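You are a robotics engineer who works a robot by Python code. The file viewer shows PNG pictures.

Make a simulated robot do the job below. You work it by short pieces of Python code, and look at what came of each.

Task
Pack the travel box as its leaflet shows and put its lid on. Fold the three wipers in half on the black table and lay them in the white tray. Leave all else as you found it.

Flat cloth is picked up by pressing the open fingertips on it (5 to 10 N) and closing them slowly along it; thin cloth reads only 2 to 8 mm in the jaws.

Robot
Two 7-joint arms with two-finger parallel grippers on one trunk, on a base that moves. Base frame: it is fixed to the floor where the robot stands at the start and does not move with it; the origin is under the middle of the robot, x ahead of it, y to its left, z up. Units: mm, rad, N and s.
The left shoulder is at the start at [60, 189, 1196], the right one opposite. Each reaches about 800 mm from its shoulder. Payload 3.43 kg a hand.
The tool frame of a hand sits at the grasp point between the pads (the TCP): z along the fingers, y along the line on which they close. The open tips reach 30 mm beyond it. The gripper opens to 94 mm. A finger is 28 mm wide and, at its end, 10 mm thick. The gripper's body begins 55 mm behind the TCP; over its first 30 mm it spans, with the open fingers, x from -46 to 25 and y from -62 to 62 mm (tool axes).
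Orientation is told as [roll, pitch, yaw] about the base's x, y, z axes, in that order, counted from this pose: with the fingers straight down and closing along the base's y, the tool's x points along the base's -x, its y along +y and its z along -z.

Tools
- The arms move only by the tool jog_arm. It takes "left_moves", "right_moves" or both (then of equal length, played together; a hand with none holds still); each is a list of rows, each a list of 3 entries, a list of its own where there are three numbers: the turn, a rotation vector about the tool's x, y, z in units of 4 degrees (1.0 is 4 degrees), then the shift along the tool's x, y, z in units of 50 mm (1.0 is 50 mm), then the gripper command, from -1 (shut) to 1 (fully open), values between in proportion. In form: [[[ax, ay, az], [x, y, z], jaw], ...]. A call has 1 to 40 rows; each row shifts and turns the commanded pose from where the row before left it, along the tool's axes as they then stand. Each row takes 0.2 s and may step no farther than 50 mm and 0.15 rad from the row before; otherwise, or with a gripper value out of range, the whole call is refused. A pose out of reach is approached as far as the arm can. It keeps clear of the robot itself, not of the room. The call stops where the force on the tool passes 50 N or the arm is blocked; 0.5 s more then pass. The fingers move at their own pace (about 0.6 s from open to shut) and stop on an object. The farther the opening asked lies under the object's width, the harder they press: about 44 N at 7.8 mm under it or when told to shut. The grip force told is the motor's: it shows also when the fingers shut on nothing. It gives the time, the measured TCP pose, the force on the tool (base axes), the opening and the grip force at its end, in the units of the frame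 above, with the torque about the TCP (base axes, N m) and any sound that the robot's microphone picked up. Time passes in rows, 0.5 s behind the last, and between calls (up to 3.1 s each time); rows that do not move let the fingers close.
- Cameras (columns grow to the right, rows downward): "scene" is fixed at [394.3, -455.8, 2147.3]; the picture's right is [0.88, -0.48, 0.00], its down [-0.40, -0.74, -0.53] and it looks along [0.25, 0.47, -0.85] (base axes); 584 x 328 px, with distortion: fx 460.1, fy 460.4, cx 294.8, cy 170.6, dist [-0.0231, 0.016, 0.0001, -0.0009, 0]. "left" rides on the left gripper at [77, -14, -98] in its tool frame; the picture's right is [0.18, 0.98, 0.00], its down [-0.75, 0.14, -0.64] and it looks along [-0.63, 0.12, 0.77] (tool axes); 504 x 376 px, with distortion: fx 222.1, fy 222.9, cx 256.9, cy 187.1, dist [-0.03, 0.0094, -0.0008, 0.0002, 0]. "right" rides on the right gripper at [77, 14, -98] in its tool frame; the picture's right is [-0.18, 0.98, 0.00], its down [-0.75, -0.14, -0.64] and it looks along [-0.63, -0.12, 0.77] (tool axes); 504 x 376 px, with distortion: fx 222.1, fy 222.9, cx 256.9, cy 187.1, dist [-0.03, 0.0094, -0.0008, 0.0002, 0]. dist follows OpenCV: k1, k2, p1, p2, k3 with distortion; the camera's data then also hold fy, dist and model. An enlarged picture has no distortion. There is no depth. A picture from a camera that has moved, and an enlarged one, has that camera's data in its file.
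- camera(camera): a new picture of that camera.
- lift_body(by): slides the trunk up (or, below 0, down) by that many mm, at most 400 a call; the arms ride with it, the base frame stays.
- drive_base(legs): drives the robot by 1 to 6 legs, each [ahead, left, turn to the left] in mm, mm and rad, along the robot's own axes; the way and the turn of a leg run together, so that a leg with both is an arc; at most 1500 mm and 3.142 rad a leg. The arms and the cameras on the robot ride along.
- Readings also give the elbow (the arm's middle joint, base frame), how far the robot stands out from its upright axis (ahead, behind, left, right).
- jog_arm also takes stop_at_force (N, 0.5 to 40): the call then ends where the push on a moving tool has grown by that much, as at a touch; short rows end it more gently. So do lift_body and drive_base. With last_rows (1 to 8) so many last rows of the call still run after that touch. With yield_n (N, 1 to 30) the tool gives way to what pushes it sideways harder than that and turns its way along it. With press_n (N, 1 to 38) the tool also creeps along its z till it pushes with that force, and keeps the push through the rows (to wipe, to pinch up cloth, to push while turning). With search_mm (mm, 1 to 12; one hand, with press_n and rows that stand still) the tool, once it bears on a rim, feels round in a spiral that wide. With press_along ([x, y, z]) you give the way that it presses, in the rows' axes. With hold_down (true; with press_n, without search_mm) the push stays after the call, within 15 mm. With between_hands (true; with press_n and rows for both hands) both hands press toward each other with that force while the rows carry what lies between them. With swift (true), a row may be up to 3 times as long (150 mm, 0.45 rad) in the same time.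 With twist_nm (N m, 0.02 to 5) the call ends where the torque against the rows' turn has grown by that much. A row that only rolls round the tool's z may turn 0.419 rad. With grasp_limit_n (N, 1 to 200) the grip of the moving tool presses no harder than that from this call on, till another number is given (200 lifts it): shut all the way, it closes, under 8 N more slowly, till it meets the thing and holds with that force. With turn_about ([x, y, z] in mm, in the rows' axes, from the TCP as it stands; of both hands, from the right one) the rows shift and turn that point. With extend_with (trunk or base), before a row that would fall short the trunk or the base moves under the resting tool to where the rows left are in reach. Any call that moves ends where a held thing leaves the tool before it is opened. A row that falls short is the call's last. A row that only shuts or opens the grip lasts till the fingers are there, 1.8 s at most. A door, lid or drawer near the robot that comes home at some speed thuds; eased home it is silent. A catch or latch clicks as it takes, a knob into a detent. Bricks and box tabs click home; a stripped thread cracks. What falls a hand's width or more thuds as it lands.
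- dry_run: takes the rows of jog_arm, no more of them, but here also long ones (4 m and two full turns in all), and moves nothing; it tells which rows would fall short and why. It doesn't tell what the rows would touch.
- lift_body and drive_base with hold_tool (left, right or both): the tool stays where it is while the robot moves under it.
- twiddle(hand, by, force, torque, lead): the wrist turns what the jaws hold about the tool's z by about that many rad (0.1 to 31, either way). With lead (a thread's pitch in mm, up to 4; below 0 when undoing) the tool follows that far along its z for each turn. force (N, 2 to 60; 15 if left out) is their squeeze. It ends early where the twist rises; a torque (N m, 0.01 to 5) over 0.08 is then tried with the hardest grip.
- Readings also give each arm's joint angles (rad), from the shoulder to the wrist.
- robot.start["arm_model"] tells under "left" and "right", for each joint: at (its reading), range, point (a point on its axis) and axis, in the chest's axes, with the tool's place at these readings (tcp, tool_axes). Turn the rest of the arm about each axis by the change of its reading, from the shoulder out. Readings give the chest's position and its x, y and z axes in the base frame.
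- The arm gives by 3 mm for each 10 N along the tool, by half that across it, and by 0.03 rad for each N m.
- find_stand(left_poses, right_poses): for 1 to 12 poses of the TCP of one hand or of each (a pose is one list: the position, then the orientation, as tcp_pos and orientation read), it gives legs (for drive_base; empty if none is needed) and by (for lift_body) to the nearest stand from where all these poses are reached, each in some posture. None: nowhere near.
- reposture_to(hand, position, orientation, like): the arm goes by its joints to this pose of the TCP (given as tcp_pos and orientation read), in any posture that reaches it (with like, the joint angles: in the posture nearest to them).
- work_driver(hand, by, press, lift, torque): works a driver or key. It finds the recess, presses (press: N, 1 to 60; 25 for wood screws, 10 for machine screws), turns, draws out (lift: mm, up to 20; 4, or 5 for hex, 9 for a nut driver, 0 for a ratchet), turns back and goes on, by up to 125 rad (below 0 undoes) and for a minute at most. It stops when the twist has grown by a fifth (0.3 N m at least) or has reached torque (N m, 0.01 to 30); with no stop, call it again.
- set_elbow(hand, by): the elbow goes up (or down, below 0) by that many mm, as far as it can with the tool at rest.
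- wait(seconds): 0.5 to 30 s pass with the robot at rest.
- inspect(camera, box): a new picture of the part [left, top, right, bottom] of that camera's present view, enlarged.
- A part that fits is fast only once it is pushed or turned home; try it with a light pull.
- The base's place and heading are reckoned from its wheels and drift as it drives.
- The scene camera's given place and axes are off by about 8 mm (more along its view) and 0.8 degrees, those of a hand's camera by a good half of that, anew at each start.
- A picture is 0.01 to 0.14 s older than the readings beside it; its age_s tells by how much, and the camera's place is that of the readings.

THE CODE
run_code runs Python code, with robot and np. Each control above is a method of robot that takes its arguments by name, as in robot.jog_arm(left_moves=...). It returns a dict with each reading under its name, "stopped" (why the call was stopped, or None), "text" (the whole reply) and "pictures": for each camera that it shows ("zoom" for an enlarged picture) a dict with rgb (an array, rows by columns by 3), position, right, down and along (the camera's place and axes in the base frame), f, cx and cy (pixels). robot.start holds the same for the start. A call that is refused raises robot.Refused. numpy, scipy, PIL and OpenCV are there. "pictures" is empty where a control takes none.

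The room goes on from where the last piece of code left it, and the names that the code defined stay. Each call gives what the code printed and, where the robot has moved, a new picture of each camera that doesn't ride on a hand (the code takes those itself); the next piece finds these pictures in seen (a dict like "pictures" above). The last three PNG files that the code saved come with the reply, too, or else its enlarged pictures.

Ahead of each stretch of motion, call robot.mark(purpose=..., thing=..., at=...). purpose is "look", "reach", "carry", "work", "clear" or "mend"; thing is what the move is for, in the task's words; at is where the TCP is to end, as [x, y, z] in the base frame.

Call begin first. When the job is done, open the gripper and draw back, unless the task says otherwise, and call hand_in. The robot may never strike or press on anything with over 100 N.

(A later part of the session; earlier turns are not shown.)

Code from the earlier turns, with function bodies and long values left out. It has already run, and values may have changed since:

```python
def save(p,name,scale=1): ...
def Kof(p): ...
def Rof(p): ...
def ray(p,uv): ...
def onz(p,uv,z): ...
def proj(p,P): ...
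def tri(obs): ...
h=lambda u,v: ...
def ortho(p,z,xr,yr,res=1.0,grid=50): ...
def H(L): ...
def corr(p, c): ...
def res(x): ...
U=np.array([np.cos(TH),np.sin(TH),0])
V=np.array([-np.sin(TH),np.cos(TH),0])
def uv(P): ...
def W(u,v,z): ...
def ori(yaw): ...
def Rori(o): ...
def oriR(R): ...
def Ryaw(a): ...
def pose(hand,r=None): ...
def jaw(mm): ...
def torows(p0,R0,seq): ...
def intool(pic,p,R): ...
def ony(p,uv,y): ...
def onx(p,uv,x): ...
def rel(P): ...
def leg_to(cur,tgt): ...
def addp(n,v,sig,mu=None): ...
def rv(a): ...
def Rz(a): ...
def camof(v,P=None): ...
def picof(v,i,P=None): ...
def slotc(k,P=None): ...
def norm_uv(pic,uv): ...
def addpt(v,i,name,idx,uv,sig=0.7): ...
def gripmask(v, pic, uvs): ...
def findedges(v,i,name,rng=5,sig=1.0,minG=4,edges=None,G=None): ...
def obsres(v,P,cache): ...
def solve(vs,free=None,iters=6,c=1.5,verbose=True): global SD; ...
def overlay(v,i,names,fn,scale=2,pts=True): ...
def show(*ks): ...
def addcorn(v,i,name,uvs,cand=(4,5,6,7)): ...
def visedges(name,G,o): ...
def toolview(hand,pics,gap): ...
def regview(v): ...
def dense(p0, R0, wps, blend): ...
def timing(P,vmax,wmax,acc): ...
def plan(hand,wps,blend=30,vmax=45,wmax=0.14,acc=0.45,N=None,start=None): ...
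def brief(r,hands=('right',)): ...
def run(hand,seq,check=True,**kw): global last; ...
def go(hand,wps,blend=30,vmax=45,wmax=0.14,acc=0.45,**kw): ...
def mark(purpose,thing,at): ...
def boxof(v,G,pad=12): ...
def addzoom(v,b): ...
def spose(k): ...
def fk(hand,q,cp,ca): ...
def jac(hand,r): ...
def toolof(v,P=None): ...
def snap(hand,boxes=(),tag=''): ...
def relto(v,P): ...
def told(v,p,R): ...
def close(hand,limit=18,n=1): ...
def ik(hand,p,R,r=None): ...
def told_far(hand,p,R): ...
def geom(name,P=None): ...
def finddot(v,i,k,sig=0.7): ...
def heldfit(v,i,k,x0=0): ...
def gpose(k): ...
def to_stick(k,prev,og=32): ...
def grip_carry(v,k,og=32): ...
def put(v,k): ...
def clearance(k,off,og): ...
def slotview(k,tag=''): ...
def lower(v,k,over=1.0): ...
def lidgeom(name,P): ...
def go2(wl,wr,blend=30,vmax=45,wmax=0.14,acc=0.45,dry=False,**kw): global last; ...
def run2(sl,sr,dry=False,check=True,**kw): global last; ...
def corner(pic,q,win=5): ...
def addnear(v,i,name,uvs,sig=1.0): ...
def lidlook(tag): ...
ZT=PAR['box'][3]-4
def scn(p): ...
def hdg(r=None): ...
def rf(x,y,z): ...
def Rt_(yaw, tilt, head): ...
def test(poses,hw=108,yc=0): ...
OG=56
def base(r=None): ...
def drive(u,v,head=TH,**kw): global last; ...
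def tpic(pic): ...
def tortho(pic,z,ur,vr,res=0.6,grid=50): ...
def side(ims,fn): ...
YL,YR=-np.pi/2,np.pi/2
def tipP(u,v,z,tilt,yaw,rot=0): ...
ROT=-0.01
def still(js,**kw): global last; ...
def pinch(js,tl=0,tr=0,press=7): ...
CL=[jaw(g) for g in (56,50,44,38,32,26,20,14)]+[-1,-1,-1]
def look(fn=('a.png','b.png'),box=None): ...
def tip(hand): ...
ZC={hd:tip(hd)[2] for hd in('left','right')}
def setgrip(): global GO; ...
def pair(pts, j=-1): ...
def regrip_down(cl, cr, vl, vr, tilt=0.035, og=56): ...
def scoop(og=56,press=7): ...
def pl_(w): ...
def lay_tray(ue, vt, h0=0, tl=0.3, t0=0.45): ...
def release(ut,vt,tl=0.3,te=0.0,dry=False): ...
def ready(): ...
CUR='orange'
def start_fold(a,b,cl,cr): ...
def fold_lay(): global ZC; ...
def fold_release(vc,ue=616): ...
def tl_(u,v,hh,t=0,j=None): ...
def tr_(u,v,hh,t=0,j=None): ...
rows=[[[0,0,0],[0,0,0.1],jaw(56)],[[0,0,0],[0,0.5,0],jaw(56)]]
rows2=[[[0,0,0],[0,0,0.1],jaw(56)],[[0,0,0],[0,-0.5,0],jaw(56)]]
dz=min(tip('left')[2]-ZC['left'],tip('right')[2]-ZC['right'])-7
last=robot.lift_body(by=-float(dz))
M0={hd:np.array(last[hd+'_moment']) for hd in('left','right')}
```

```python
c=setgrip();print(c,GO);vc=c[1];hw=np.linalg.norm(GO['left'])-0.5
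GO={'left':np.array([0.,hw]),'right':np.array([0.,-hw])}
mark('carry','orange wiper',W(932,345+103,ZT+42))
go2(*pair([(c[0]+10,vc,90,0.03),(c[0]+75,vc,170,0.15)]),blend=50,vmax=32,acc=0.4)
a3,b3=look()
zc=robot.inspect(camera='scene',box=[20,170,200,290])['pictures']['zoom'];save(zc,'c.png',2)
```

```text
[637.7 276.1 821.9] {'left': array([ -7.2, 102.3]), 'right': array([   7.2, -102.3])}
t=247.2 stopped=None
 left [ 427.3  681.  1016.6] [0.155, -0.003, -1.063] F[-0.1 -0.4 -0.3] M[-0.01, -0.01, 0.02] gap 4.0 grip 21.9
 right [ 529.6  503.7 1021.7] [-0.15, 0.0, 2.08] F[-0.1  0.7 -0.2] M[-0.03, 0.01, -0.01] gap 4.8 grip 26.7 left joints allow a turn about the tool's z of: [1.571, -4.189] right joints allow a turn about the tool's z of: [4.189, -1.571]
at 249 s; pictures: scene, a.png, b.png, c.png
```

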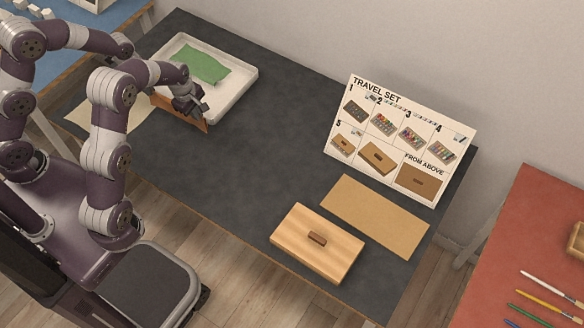

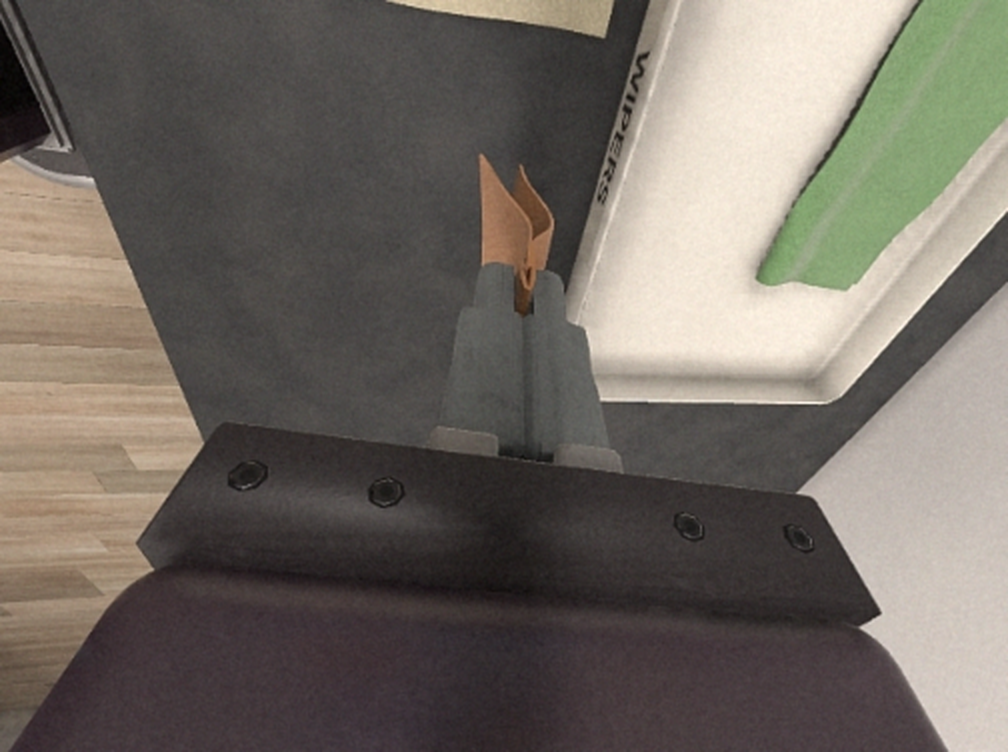

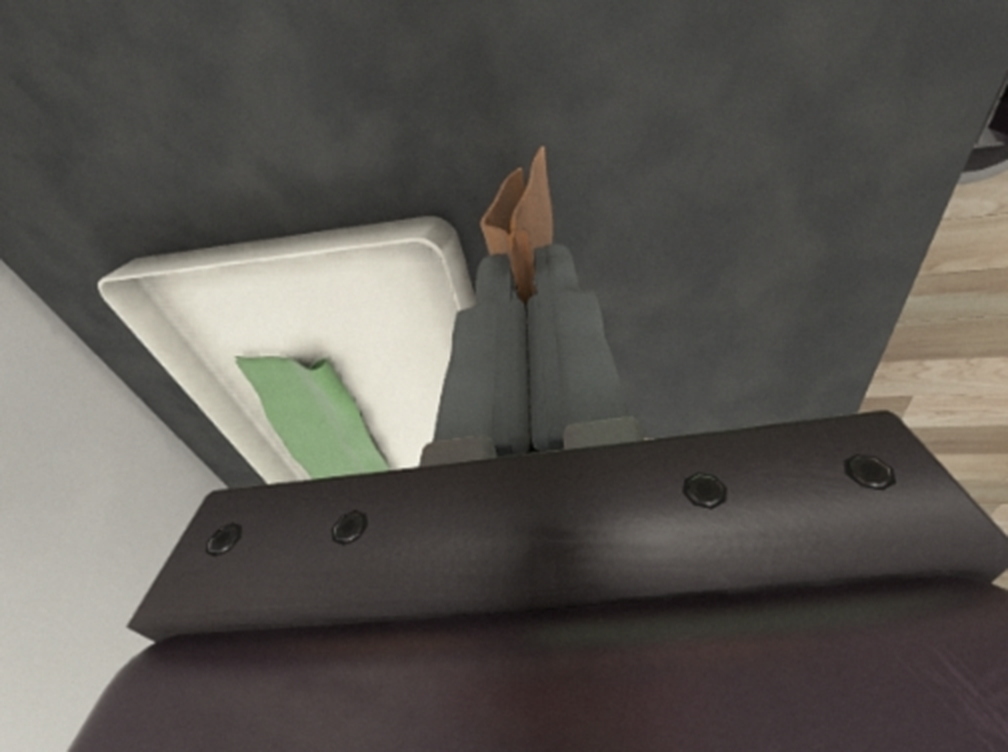

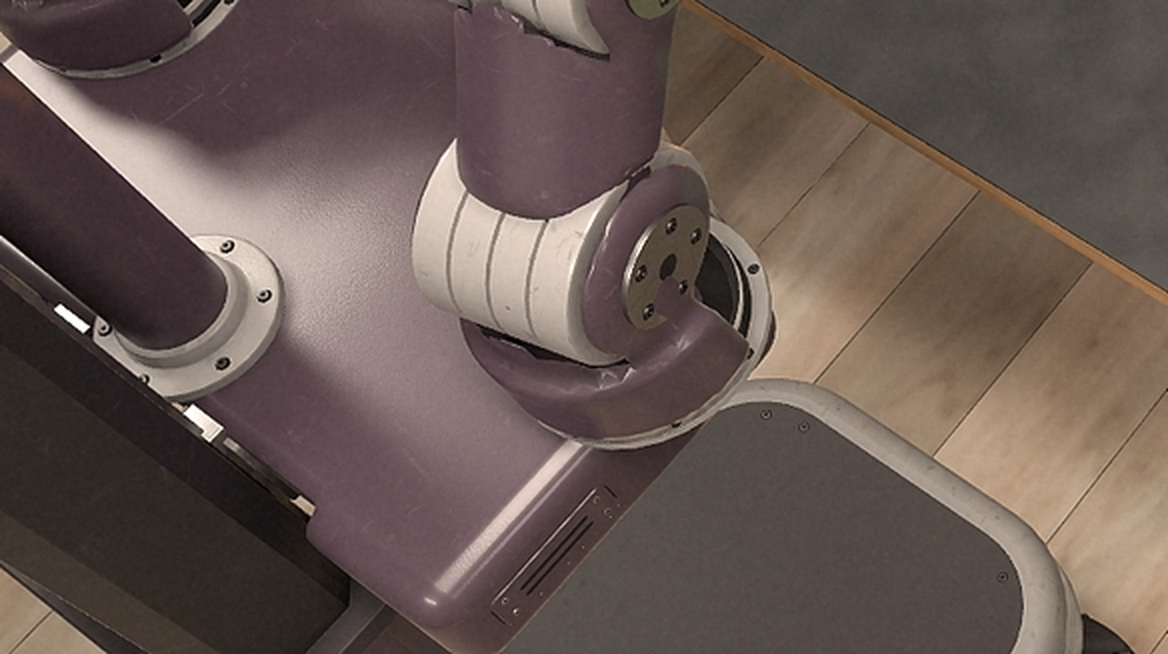

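```python
pz=tpic(scn(zc));cb=uv(np.array(last['chest position']));print(cb)
for z in (1040,1055,1070): print(z,onz(pz,H([(570,460),(775,330),(620,447)]),z)-cb)
for y in (-215,-230,-245): print(y,ony(pz,H([(570,470),(600,548),(505,650)]),cb[1]+y)-[cb[0],cb[1],0])
```

```text
[ 223.2  275.8 1125.6]
1040 [[ -12.8 -226.5  -85.6]
 [  90.4 -261.9  -85.6]
 [   4.9 -241.7  -85.6]]
1055 [[ -14.2 -235.   -70.6]
 [  87.6 -270.   -70.6]
 [   3.3 -250.1  -70.6]]
1070 [[ -15.6 -243.6  -55.6]
 [  84.8 -278.1  -55.6]
 [   1.7 -258.5  -55.6]]
-215 [[ -14.1 -215.  1013.5]
 [ -29.2 -215.   937.8]
 [ -93.1 -215.   941.3]]
-230 [[ -16.4 -230.  1039.9]
 [ -31.2 -230.   965.9]
 [ -93.7 -230.   969.3]]
-245 [[ -18.8 -245.  1066.2]
 [ -33.2 -245.   994. ]
 [ -94.2 -245.   997.3]]
at 249 s; pictures: none, as the robot has not moved
```

```python
drive(368,335)
def lay_tray(ue,vt,h0=0,hend=11):
    ut=ue-72
    mark('carry',CUR+' wiper',W(ut,vt+103,ZT+42))
    go2(*pair([(ue-14,vt,135+h0,0.3),(ue+4,vt,95+h0,0.3),(ue-22,vt,66+h0*0.8,0.2),(ut,vt,hend,0)]),blend=[40,18,18],vmax=24,acc=0.4)
    return ut
ut=lay_tray(1003,348,h0=10)
a4,b4=look(box=(150,40,420,215))
save(robot.inspect(camera='scene',box=[125,25,265,130])['pictures']['zoom'],'c.png',2)
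```

```text
t=250.9 stopped=None
 left [ 523.4  806.8 1016.5] [0.153, -0.005, -1.059] F[ 0.2 -0.1 -0.2] M[-0.06, 0.01, 0.0] gap 4.0 grip 22.6
 right [ 626.2  629.6 1021.8] [-0.154, -0.002, 2.084] F[-0.5  0.7 -0.1] M[-0.04, -0.02, -0.01] gap 4.8 grip 26.8
base [ 369.6  335.7 1125.7] -0.0029466194433688253
t=254.9 stopped=None
 left [585.3 853.4 859.7] [0.003, 0.002, -1.063] F[ 0.7 -0.3  1.3] M[0.01, -0.04, 0.01] gap 4.0 grip 22.3
 right [685.6 676.1 864.2] [0.003, 0.0, 2.079] F[-0.1  0.7  0.1] M[0.0, -0.04, 0.01] gap 4.8 grip 27.5 left joints allow a turn about the tool's z of: [1.571, -4.363] right joints allow a turn about the tool's z of: [4.363, -1.571]
at 255 s; pictures: scene, a.png, b.png, c.png
```

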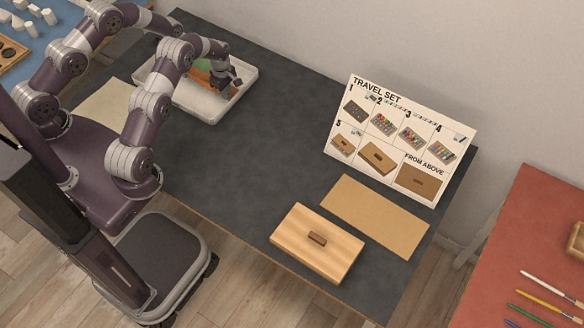

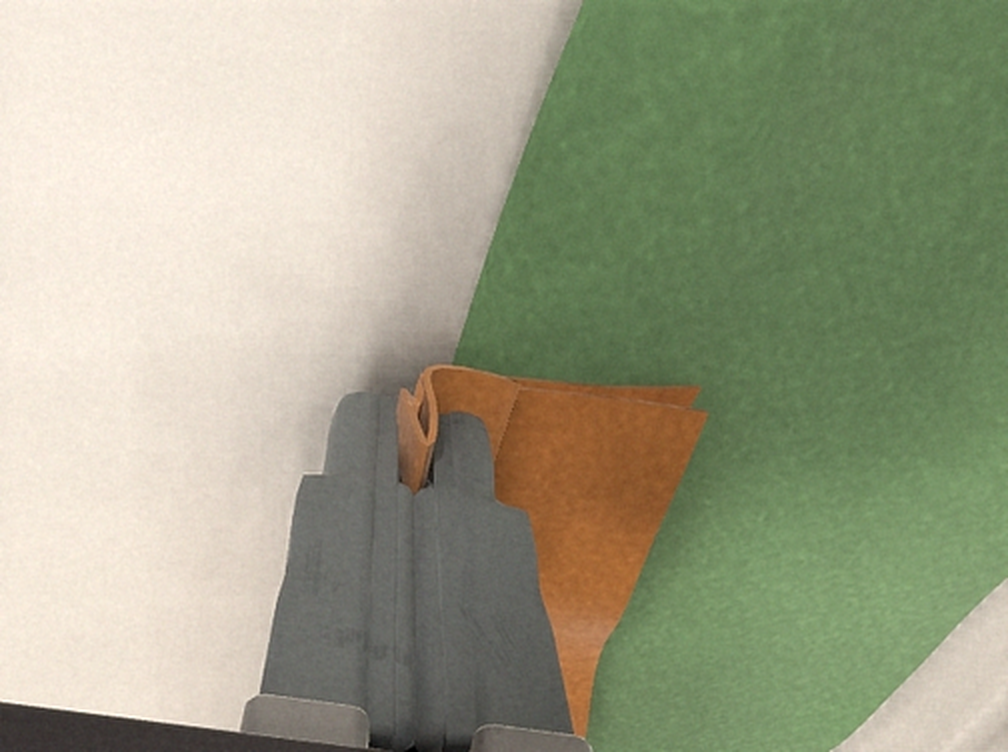

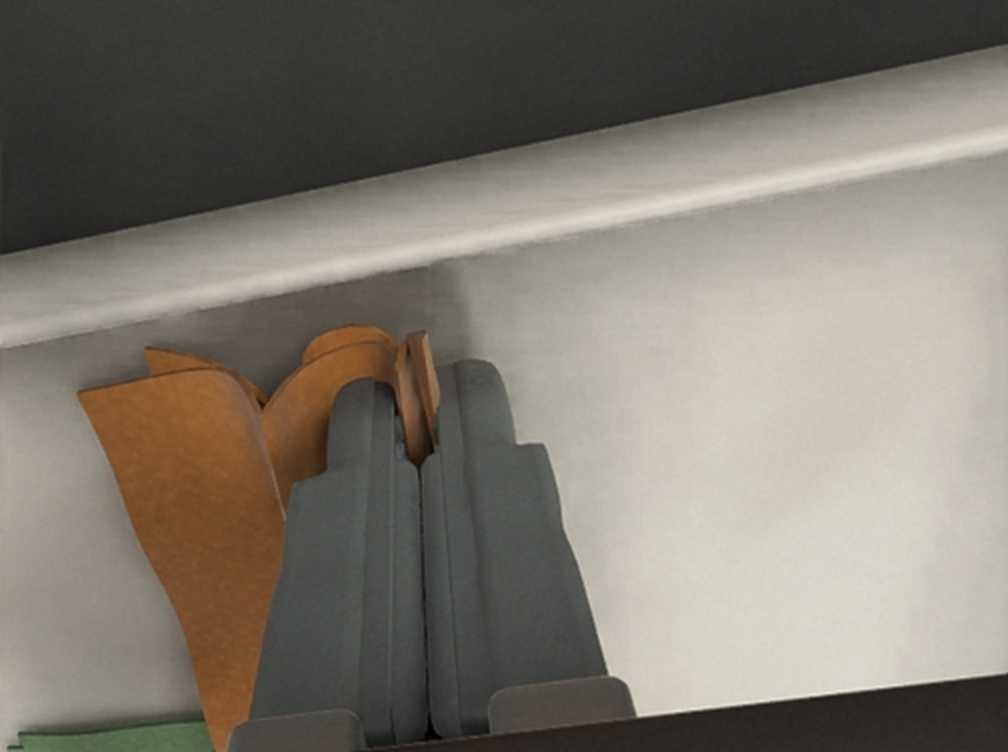

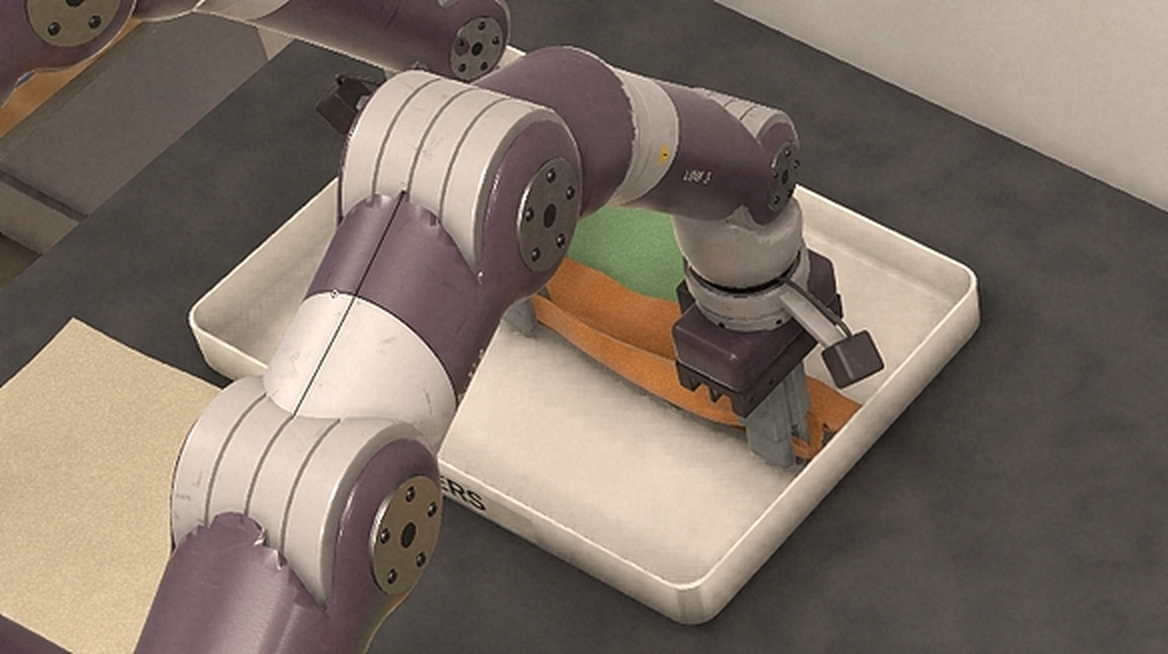

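```python
side([tortho(picof(a4,0),ZT+45,(760,1100),(380,640),0.55),tortho(picof(b4,0),ZT+45,(760,1100),(150,410),0.55)],'c.png')
mark('carry','orange wiper',W(884,348+103,ZT+42))
go2(*pair([(920,348,17,0),(896,348,16,0),(884,348,10,0)]),blend=8,vmax=14,acc=0.5)
a4,b4=look()
```

```text
t=256.5 stopped=None
 left [542.7 830.  858.6] [-0.003, -0.005, -1.063] F[ 0.1 -0.3 -0.1] M[0.01, -0.04, 0.01] gap 4.0 grip 21.9
 right [644.6 652.7 864.3] [0.002, 0.0, 2.079] F[-0.4  0.6  0.2] M[0.0, -0.07, 0.0] gap 4.8 grip 27.1 left joints allow a turn about the tool's z of: [1.571, -4.363] right joints allow a turn about the tool's z of: [4.363, -1.571]
at 257 s; pictures: scene, c.png, a.png, b.png
```

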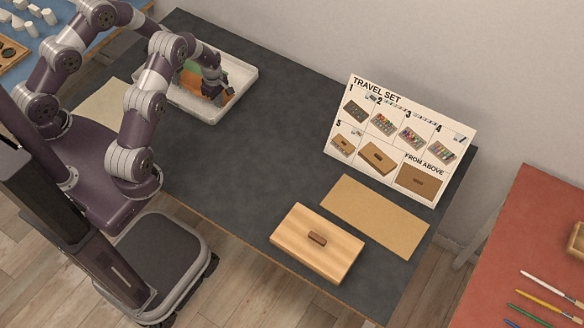

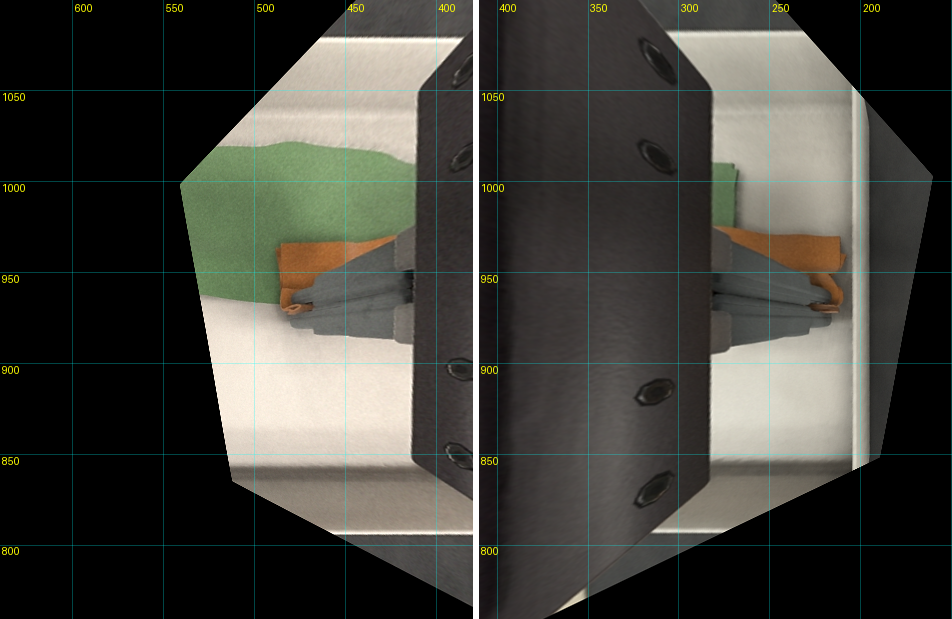

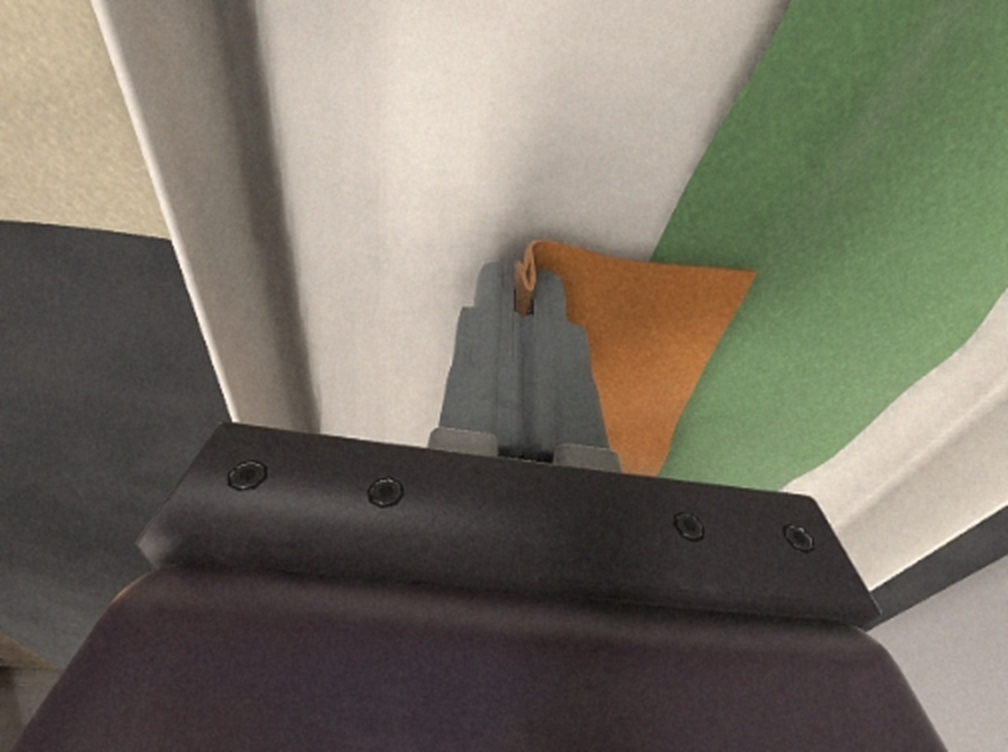

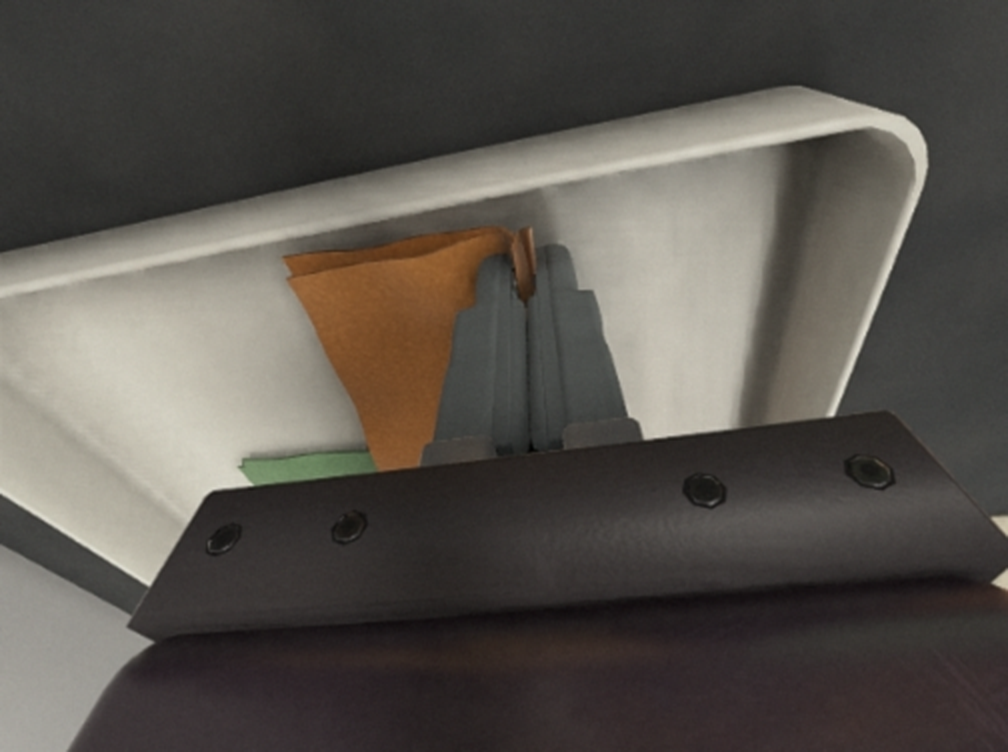

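```python
def release2(ut,vt,h0=10):
    mark('clear',CUR+' wiper',W(ut-22,vt+103,ZT+95))
    run2(*pair([(ut-5,vt,h0,0,jaw(15)),(ut-13,vt,h0,0,jaw(29)),(ut-21,vt,h0,0,jaw(44)),(ut-27,vt,h0+1,0,jaw(56)),(ut-27,vt,h0+10,0,jaw(56)),(ut-25,vt,h0+32,0,jaw(56)),(ut-23,vt,h0+55,0,jaw(56))]))
release2(884,348)
a4,b4=look()
side([tortho(picof(a4,0),ZT+6,(790,1110),(340,620),0.5),tortho(picof(b4,0),ZT+6,(790,1110),(180,460),0.5)],'c.png')
```

```text
t=258.5 stopped=None
 left [523.3 817.9 913.3] [0.0, 0.007, -1.056] F[0.1 0.2 0.1] M[-0.03, 0.02, 0.0] gap 55.9 grip 0.0
 right [625.2 640.8 918.7] [-0.009, 0.0, 2.087] F[-0.2  0.2 -0.2] M[0.0, -0.03, 0.01] gap 55.9 grip 0.1 left joints allow a turn about the tool's z of: [1.571, -4.363] right joints allow a turn about the tool's z of: [4.363, -1.571]
at 258 s; pictures: scene, a.png, b.png, c.png
```

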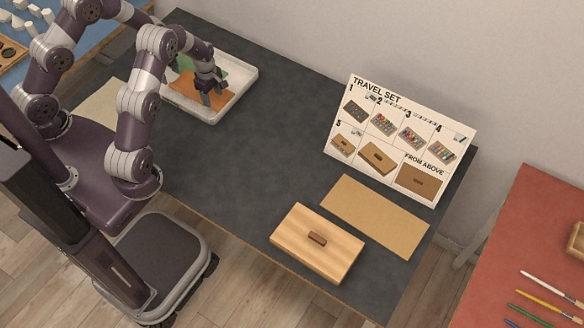

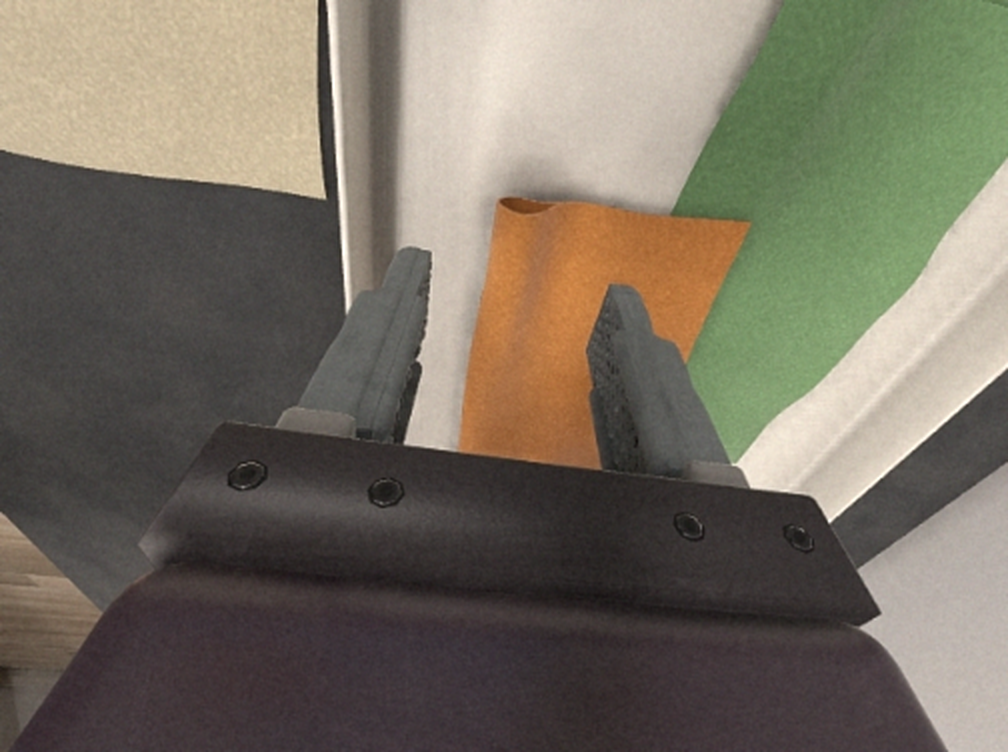

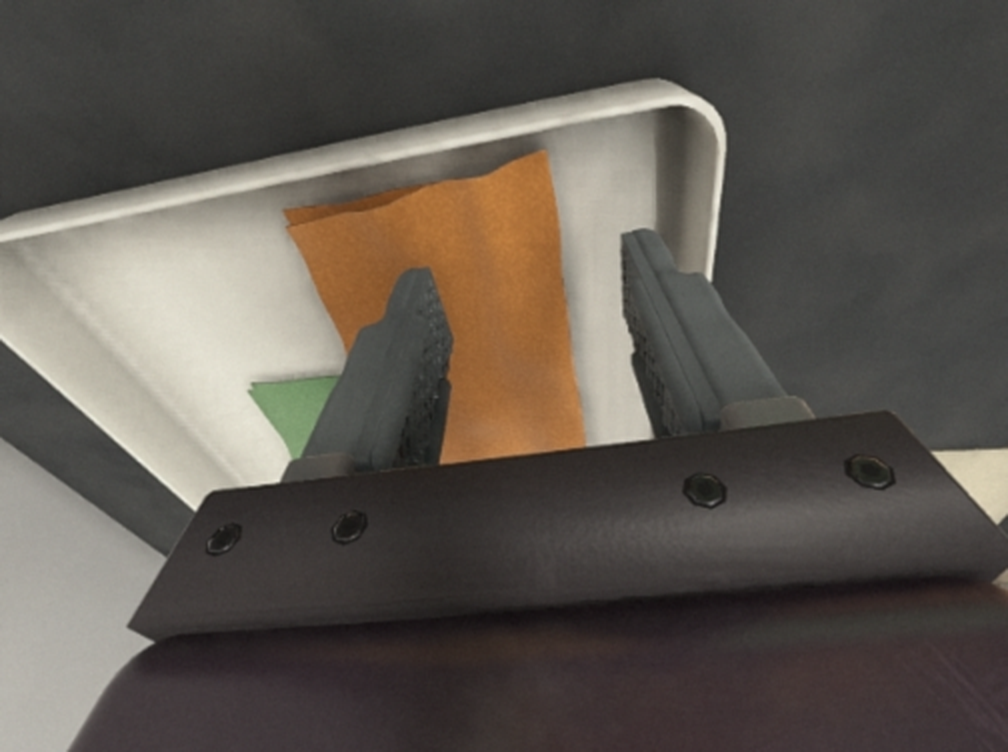

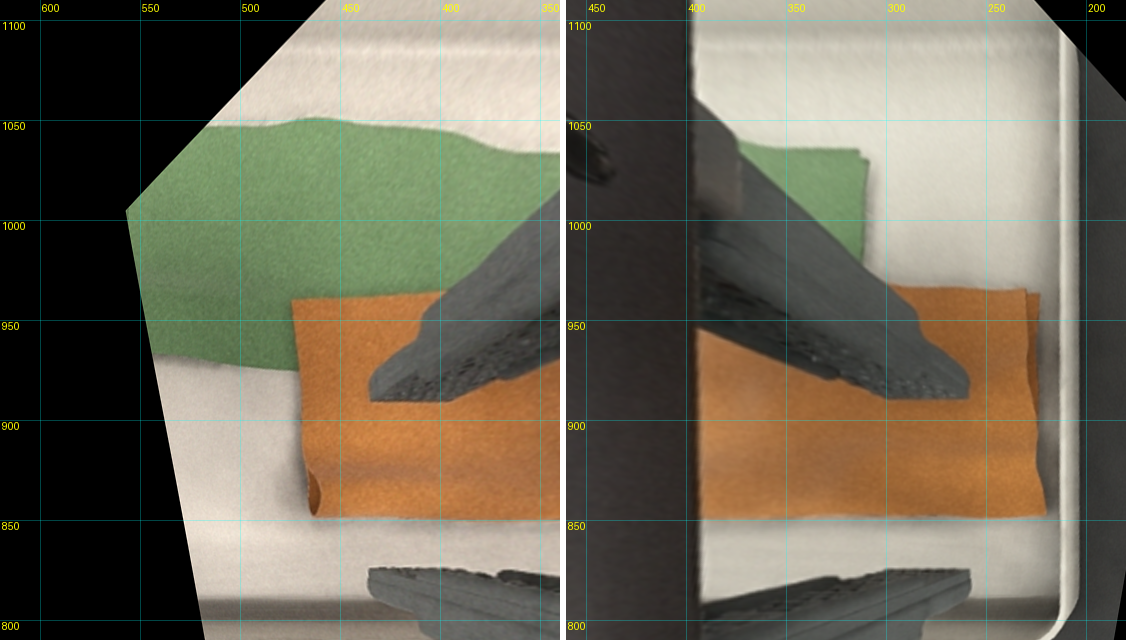

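```python
import inspect as _ins
p=robot.camera(camera='scene')['pictures']['scene']
from PIL import Image
Image.fromarray(p['rgb']).resize((1168,656),Image.LANCZOS).save('scene.png')
```

```text
at 258 s; pictures: scene.png
```

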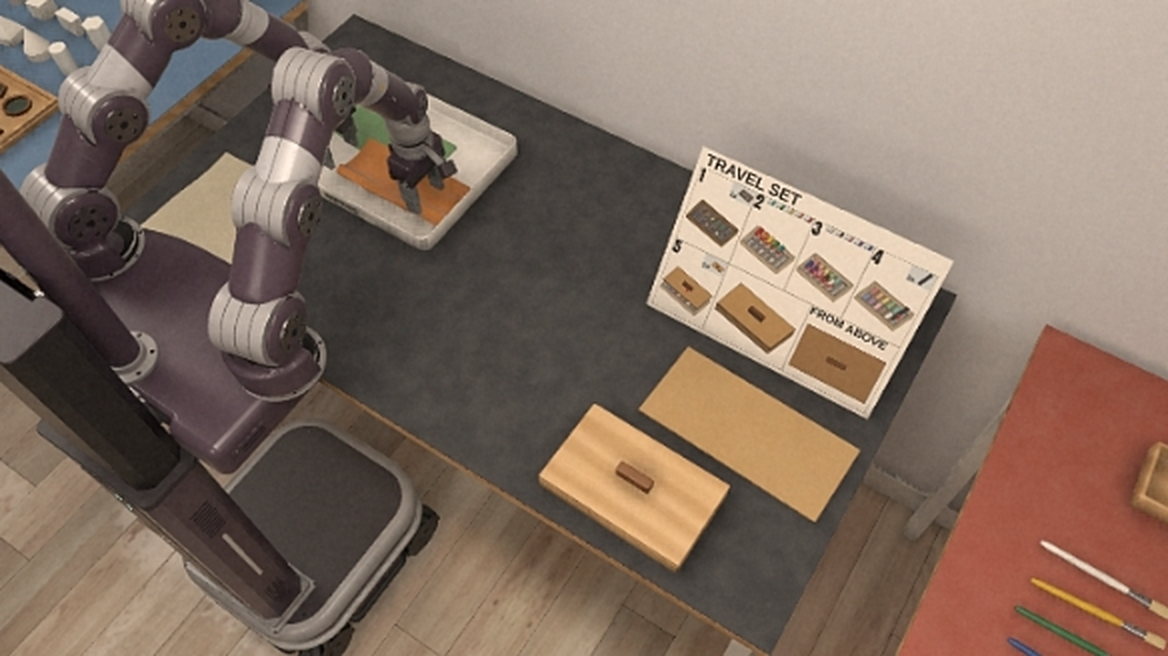

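```python
print(ROT,CL,OG,ZC,GO)
print(last['text'])
cu,cv=uv(np.array(last['chest position']))[:2]
GO0=dict(GO)
GO={'left':np.array([0,103.]),'right':np.array([0,-103.])}
for u0,v0 in ((212,485),(200,485)):
    du,dv=cu-u0,cv-v0
    vc=571+dv
    pts=[(850,(335+vc)/2,120,0),(652+du,vc,110,0),(652+du,vc,2,0),(654+du,vc,78,0),(682+du,vc,130,0.05),(738+du,vc,127,0.1),(698+du,vc,93,0.15),(616+du,vc,9,0.22),(616+du,vc,26,0.06),(637+du,vc,4,0.035),(663+du,vc,4,0.035),(640+du,vc,90,0.03),(700+du,vc,170,0.15)]
    for k in (3,6,8,11,13):
        try: go2(*pair(pts[:k],jaw(56)),blend=5,vmax=48,acc=1,dry=True)
        except Exception as e: print(k,'ERR',str(e)[:200])
```

```text
-0.01 [0.1914893617021276, 0.06382978723404253, -0.06382978723404253, -0.19148936170212771, -0.3191489361702128, -0.44680851063829785, -0.574468085106383, -0.7021276595744681, -1, -1, -1] 56 {'left': np.float64(818.7013349820988), 'right': np.float64(823.9000599999799)} {'left': array([  0. , 102.1]), 'right': array([   0. , -102.1])}
time_s: 258.5
left_tcp_pos: [523.3, 817.9, 913.3]
left_orientation: [0.0, 0.007, -1.056]
left_contact_force: [0.1, 0.2, 0.1]
left_moment: [-0.03, 0.02, 0.0]
left_finger_gap: 55.9
left_gripper_force: 0.0
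left_joint angles: [-0.173, 0.806, -0.003, 1.724, -0.014, 0.613, -1.389]
left_elbow: [349.2, 753.1, 1320.7]
right_tcp_pos: [625.2, 640.8, 918.7]
right_orientation: [-0.009, 0.0, 2.087]
right_contact_force: [-0.2, 0.2, -0.2]
right_moment: [0.0, -0.03, 0.01]
right_finger_gap: 55.9
right_gripper_force: 0.1
right_joint angles: [-0.23, 0.784, 0.037, 1.681, -0.005, 0.628, -1.339]
right_elbow: [483.0, 511.0, 1320.9]
left joints allow a turn about the tool's z of: [1.571, -4.363]
right joints allow a turn about the tool's z of: [4.363, -1.571]
trunk travel left (down, up): [-698.0, 292.0]
robot x, y, heading: [149.6, 472.5, 0.519]
stands out: [540.0, 260.0, 260.0, 270.0]
chest position: [154.1, 475.1, 1125.7]
chest axes: [[0.8692, 0.4944, -0.002], [-0.4944, 0.8692, -0.0001], [0.0017, 0.0011, 1.0]]
6 rows: every row is in reach
10 rows: every row is in reach
13 rows: every row is in reach
16 rows: every row is in reach
19 rows: every row is in reach
6 rows: every row is in reach
10 rows: every row is in reach
13 rows: every row is in reach
15 rows: every row is in reach
19 rows: every row is in reach
at 258 s; pictures: scene
```

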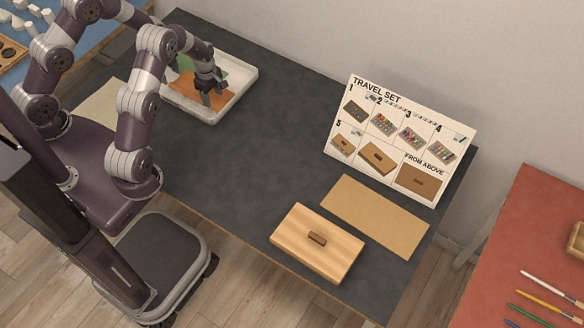

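```python
CUR='beige'
u0,v0=205,480
mark('reach','beige wiper',W(650,571+106,965))
hd=hdg();out=[]
for hand,yw,sg in (('left',YL,1),('right',YR,-1)):
    p,R=pose(hand);out.append([(p+[0,0,45]-U*12,R,jaw(OG)),(rf(443,(571-v0)+sg*106,965),Rt_(yw,0,hd),jaw(OG))])
go2(*out,blend=40)
drive(u0,v0)
a,b=look()
print(last['left_joint angles'],last['right_joint angles'])
```

```text
t=260.0 stopped=None
 left [442.1 865.8 964.8] [-0.002, -0.009, -1.056] F[ 0.1  0.1 -0.2] M[-0.02, 0.02, 0.01] gap 55.9 grip 0.1
 right [546.6 682.3 965.8] [0.003, 0.001, 2.087] F[0.  0.3 0.1] M[-0.01, 0.02, 0.0] gap 55.9 grip 0.0 left joints allow a turn about the tool's z of: [1.396, -4.538] right joints allow a turn about the tool's z of: [4.014, -1.745]
t=262.0 stopped=None
 left [223.5 907.3 965.8] [0.0, -0.007, -1.052] F[-0.1  0.2  0. ] M[-0.04, 0.0, 0.01] gap 55.9 grip 0.0
 right [329.1 723.9 965.7] [0.003, 0.002, 2.091] F[-0.3  0.3  0.1] M[-0.01, -0.03, 0.0] gap 55.9 grip 0.1
base [ 201.7  478.5 1125.8] 0.00036514461673398113
[0.026, 0.56, 0.024, 1.95, 0.012, 0.607, -1.607] [-0.426, 0.642, 0.031, 1.768, 0.002, 0.703, -1.147]
at 262 s; pictures: scene, a.png, b.png
```

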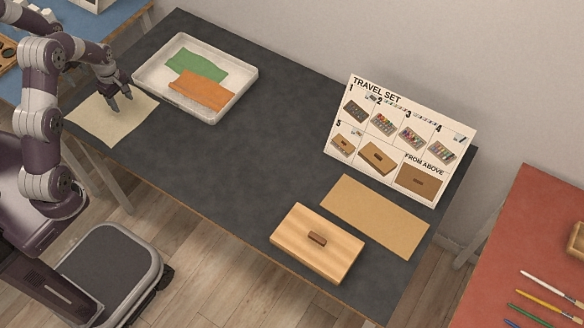

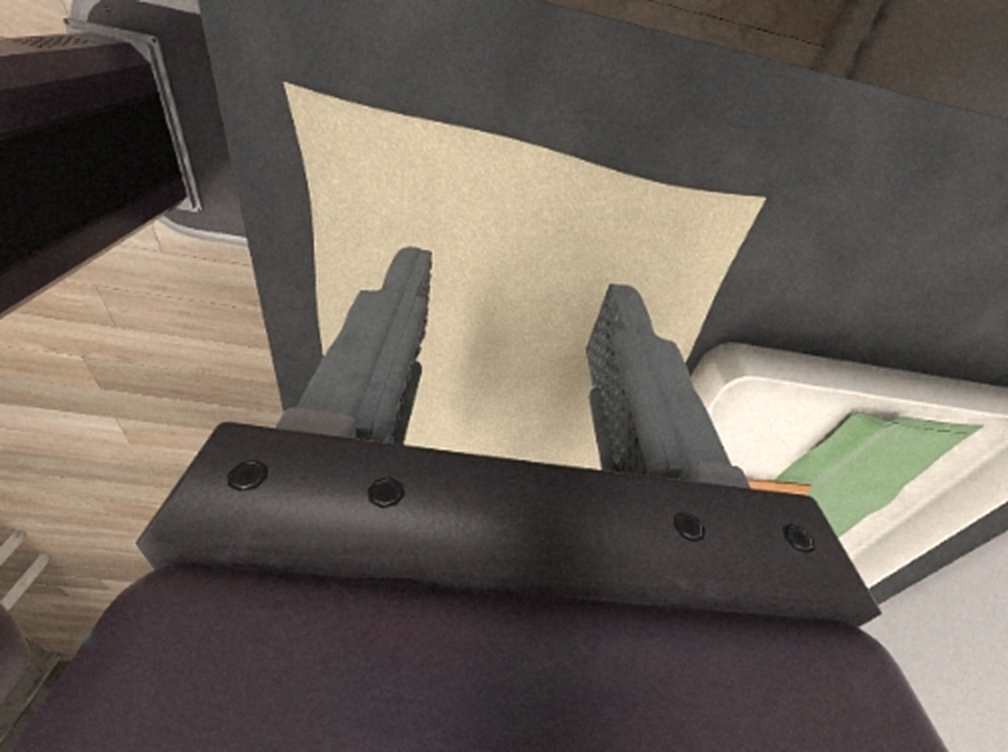

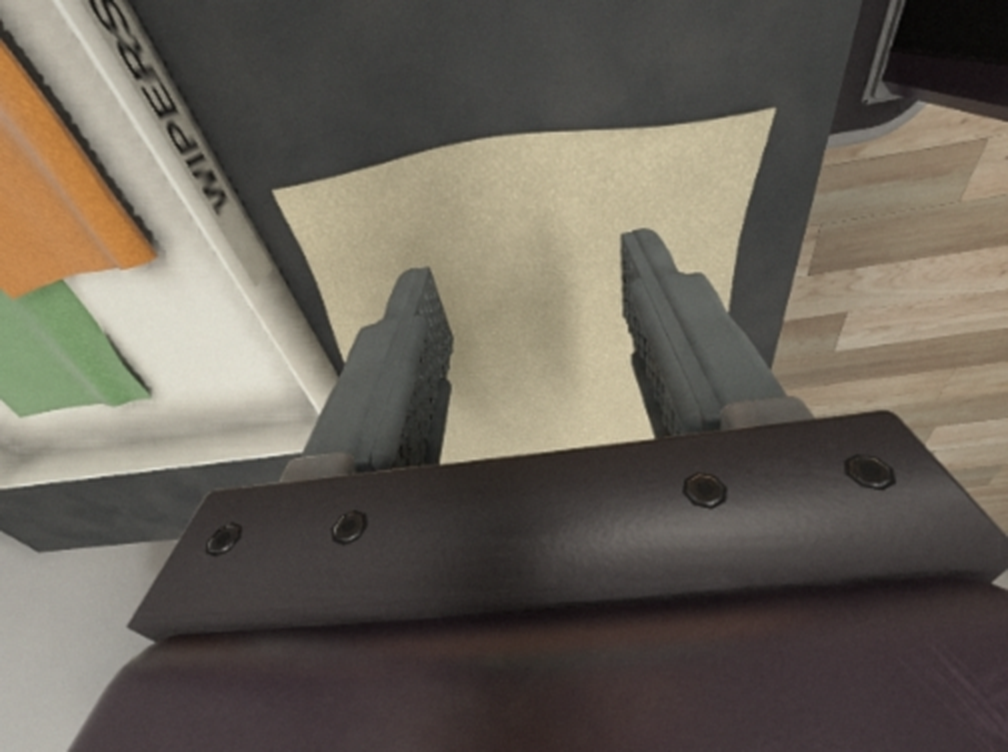

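```python
CLp=[(285,82),(766,198)];CRp=[(776,108),(273,190)]
cl=uv(onz(picof(a,0),H(CLp),ZT+1));cr=uv(onz(picof(b,0),H(CRp),ZT+1));print(cl,cr,cl.mean(0),cr.mean(0))
print(np.linalg.norm(cl[0]-cl[1]),np.linalg.norm(cr[0]-cr[1]),np.linalg.norm(cl[0]-cr[0]),np.linalg.norm(cl[1]-cr[1]))
ia=tortho(picof(a,0),ZT+1,(490,820),(410,740),0.6);ib=tortho(picof(b,0),ZT+1,(490,820),(410,740),0.6)
side([ia,ib],'o.png')
```

```text
[[530.8 704.8 822.2]
 [780.  697.9 822.2]] [[526.3 452.6 822.2]
 [776.  446.  822.2]] [655.4 701.3 822.2] [651.2 449.3 822.2]
249.23133536998512 249.81650592442838 252.2598518330082 251.96109752264536
at 262 s; pictures: o.png
```

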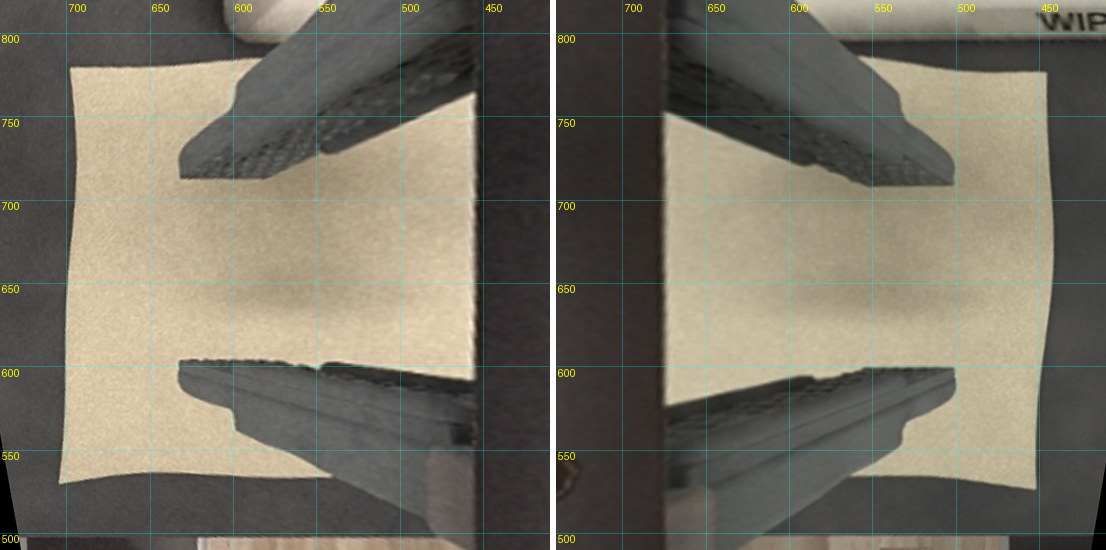

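```python
ml,mr=cl.mean(0),cr.mean(0)
pl,Rl=told(a,*tipP(ml[0]+1.5,ml[1]-24,ZT+5,-0.002,YL,ROT));pr,Rr=told(b,*tipP(mr[0]+3,mr[1]+18,ZT+5,-0.003,YR,ROT))
mark('reach',CUR+' wiper',pl-[0,0,5])
go2([(pl,Rl,jaw(OG))],[(pr,Rr,jaw(OG))],vmax=35,acc=0.4)
M0={hd:np.array(last[hd+'_moment']) for hd in('left','right')}
mark('work',CUR+' wiper',pl-[0,0,5])
still([jaw(OG)]*5,press_n=7);off={}
for hd in('left','right'):
    F=np.array(last[hd+'_contact_force']);off[hd]=-((np.array(last[hd+'_moment'])-M0[hd])@V+0.03*(F@U))/max(F[2],1)*1000;print(hd,'force centre ahead by',round(off[hd],1),'tip z',round(tip(hd)[2],1))
    assert F[2]>4
pinch(CL,float(np.clip(off['left']*2.2e-4,-.008,.008)),float(np.clip(off['right']*2.2e-4,-.008,.008)))
a,b=look()
ia=tortho(picof(a,0),ZT+1,(490,820),(410,740),0.6);ib=tortho(picof(b,0),ZT+1,(490,820),(410,740),0.6)
side([ia,ib],'o.png')
print(uv(tip('left')),uv(tip('right')))
```

```text
t=263.7 stopped=None
 left [233.  913.1 854.5] [-0.005, 0.0, -1.059] F[-0.1  0.1  0. ] M[-0.01, -0.01, 0.01] gap 55.9 grip 0.0
 right [333.7 728.7 857. ] [0.007, 0.0, 2.073] F[-0.1 -0.1  0.3] M[0.04, -0.01, 0.0] gap 55.9 grip 0.1 left joints allow a turn about the tool's z of: [1.396, -4.538] right joints allow a turn about the tool's z of: [4.014, -1.745]
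t=264.8 stopped=None
 left [233.1 913.4 848.8] [-0.005, 0.002, -1.059] F[-0.1  0.6  7.9] M[0.01, 0.1, -0.01] gap 55.9 grip 0.1
 right [333.6 728.8 854. ] [0.002, 0.0, 2.073] F[-0.9 -0.7  7.4] M[-0.02, -0.06, 0.0] gap 55.9 grip 0.0 left joints allow a turn about the tool's z of: [1.396, -4.538] right joints allow a turn about the tool's z of: [4.014, -1.745]
[0.08, 0.36, 2.8] [-0.43, -0.42, 3.89]
left force centre ahead by -11.6 tip z 818.8
right force centre ahead by 6.4 tip z 824.0
t=269.4 stopped=None
 left [233.8 913.1 848.7] [-0.005, 0.004, -1.061] F[-0.7  0.3  7.4] M[0.01, 0.04, 0.0] gap 2.5 grip 27.3
 right [334.3 729.3 853.8] [-0.002, 0.001, 2.077] F[-1.  -0.9  6.9] M[-0.03, -0.02, -0.01] gap 2.5 grip 27.2 left joints allow a turn about the tool's z of: [1.396, -4.538] right joints allow a turn about the tool's z of: [4.014, -1.745]
[656.5 676.3 818.7] [652.6 466.7 823.8]
at 269 s; pictures: scene, a.png, b.png, o.png
```

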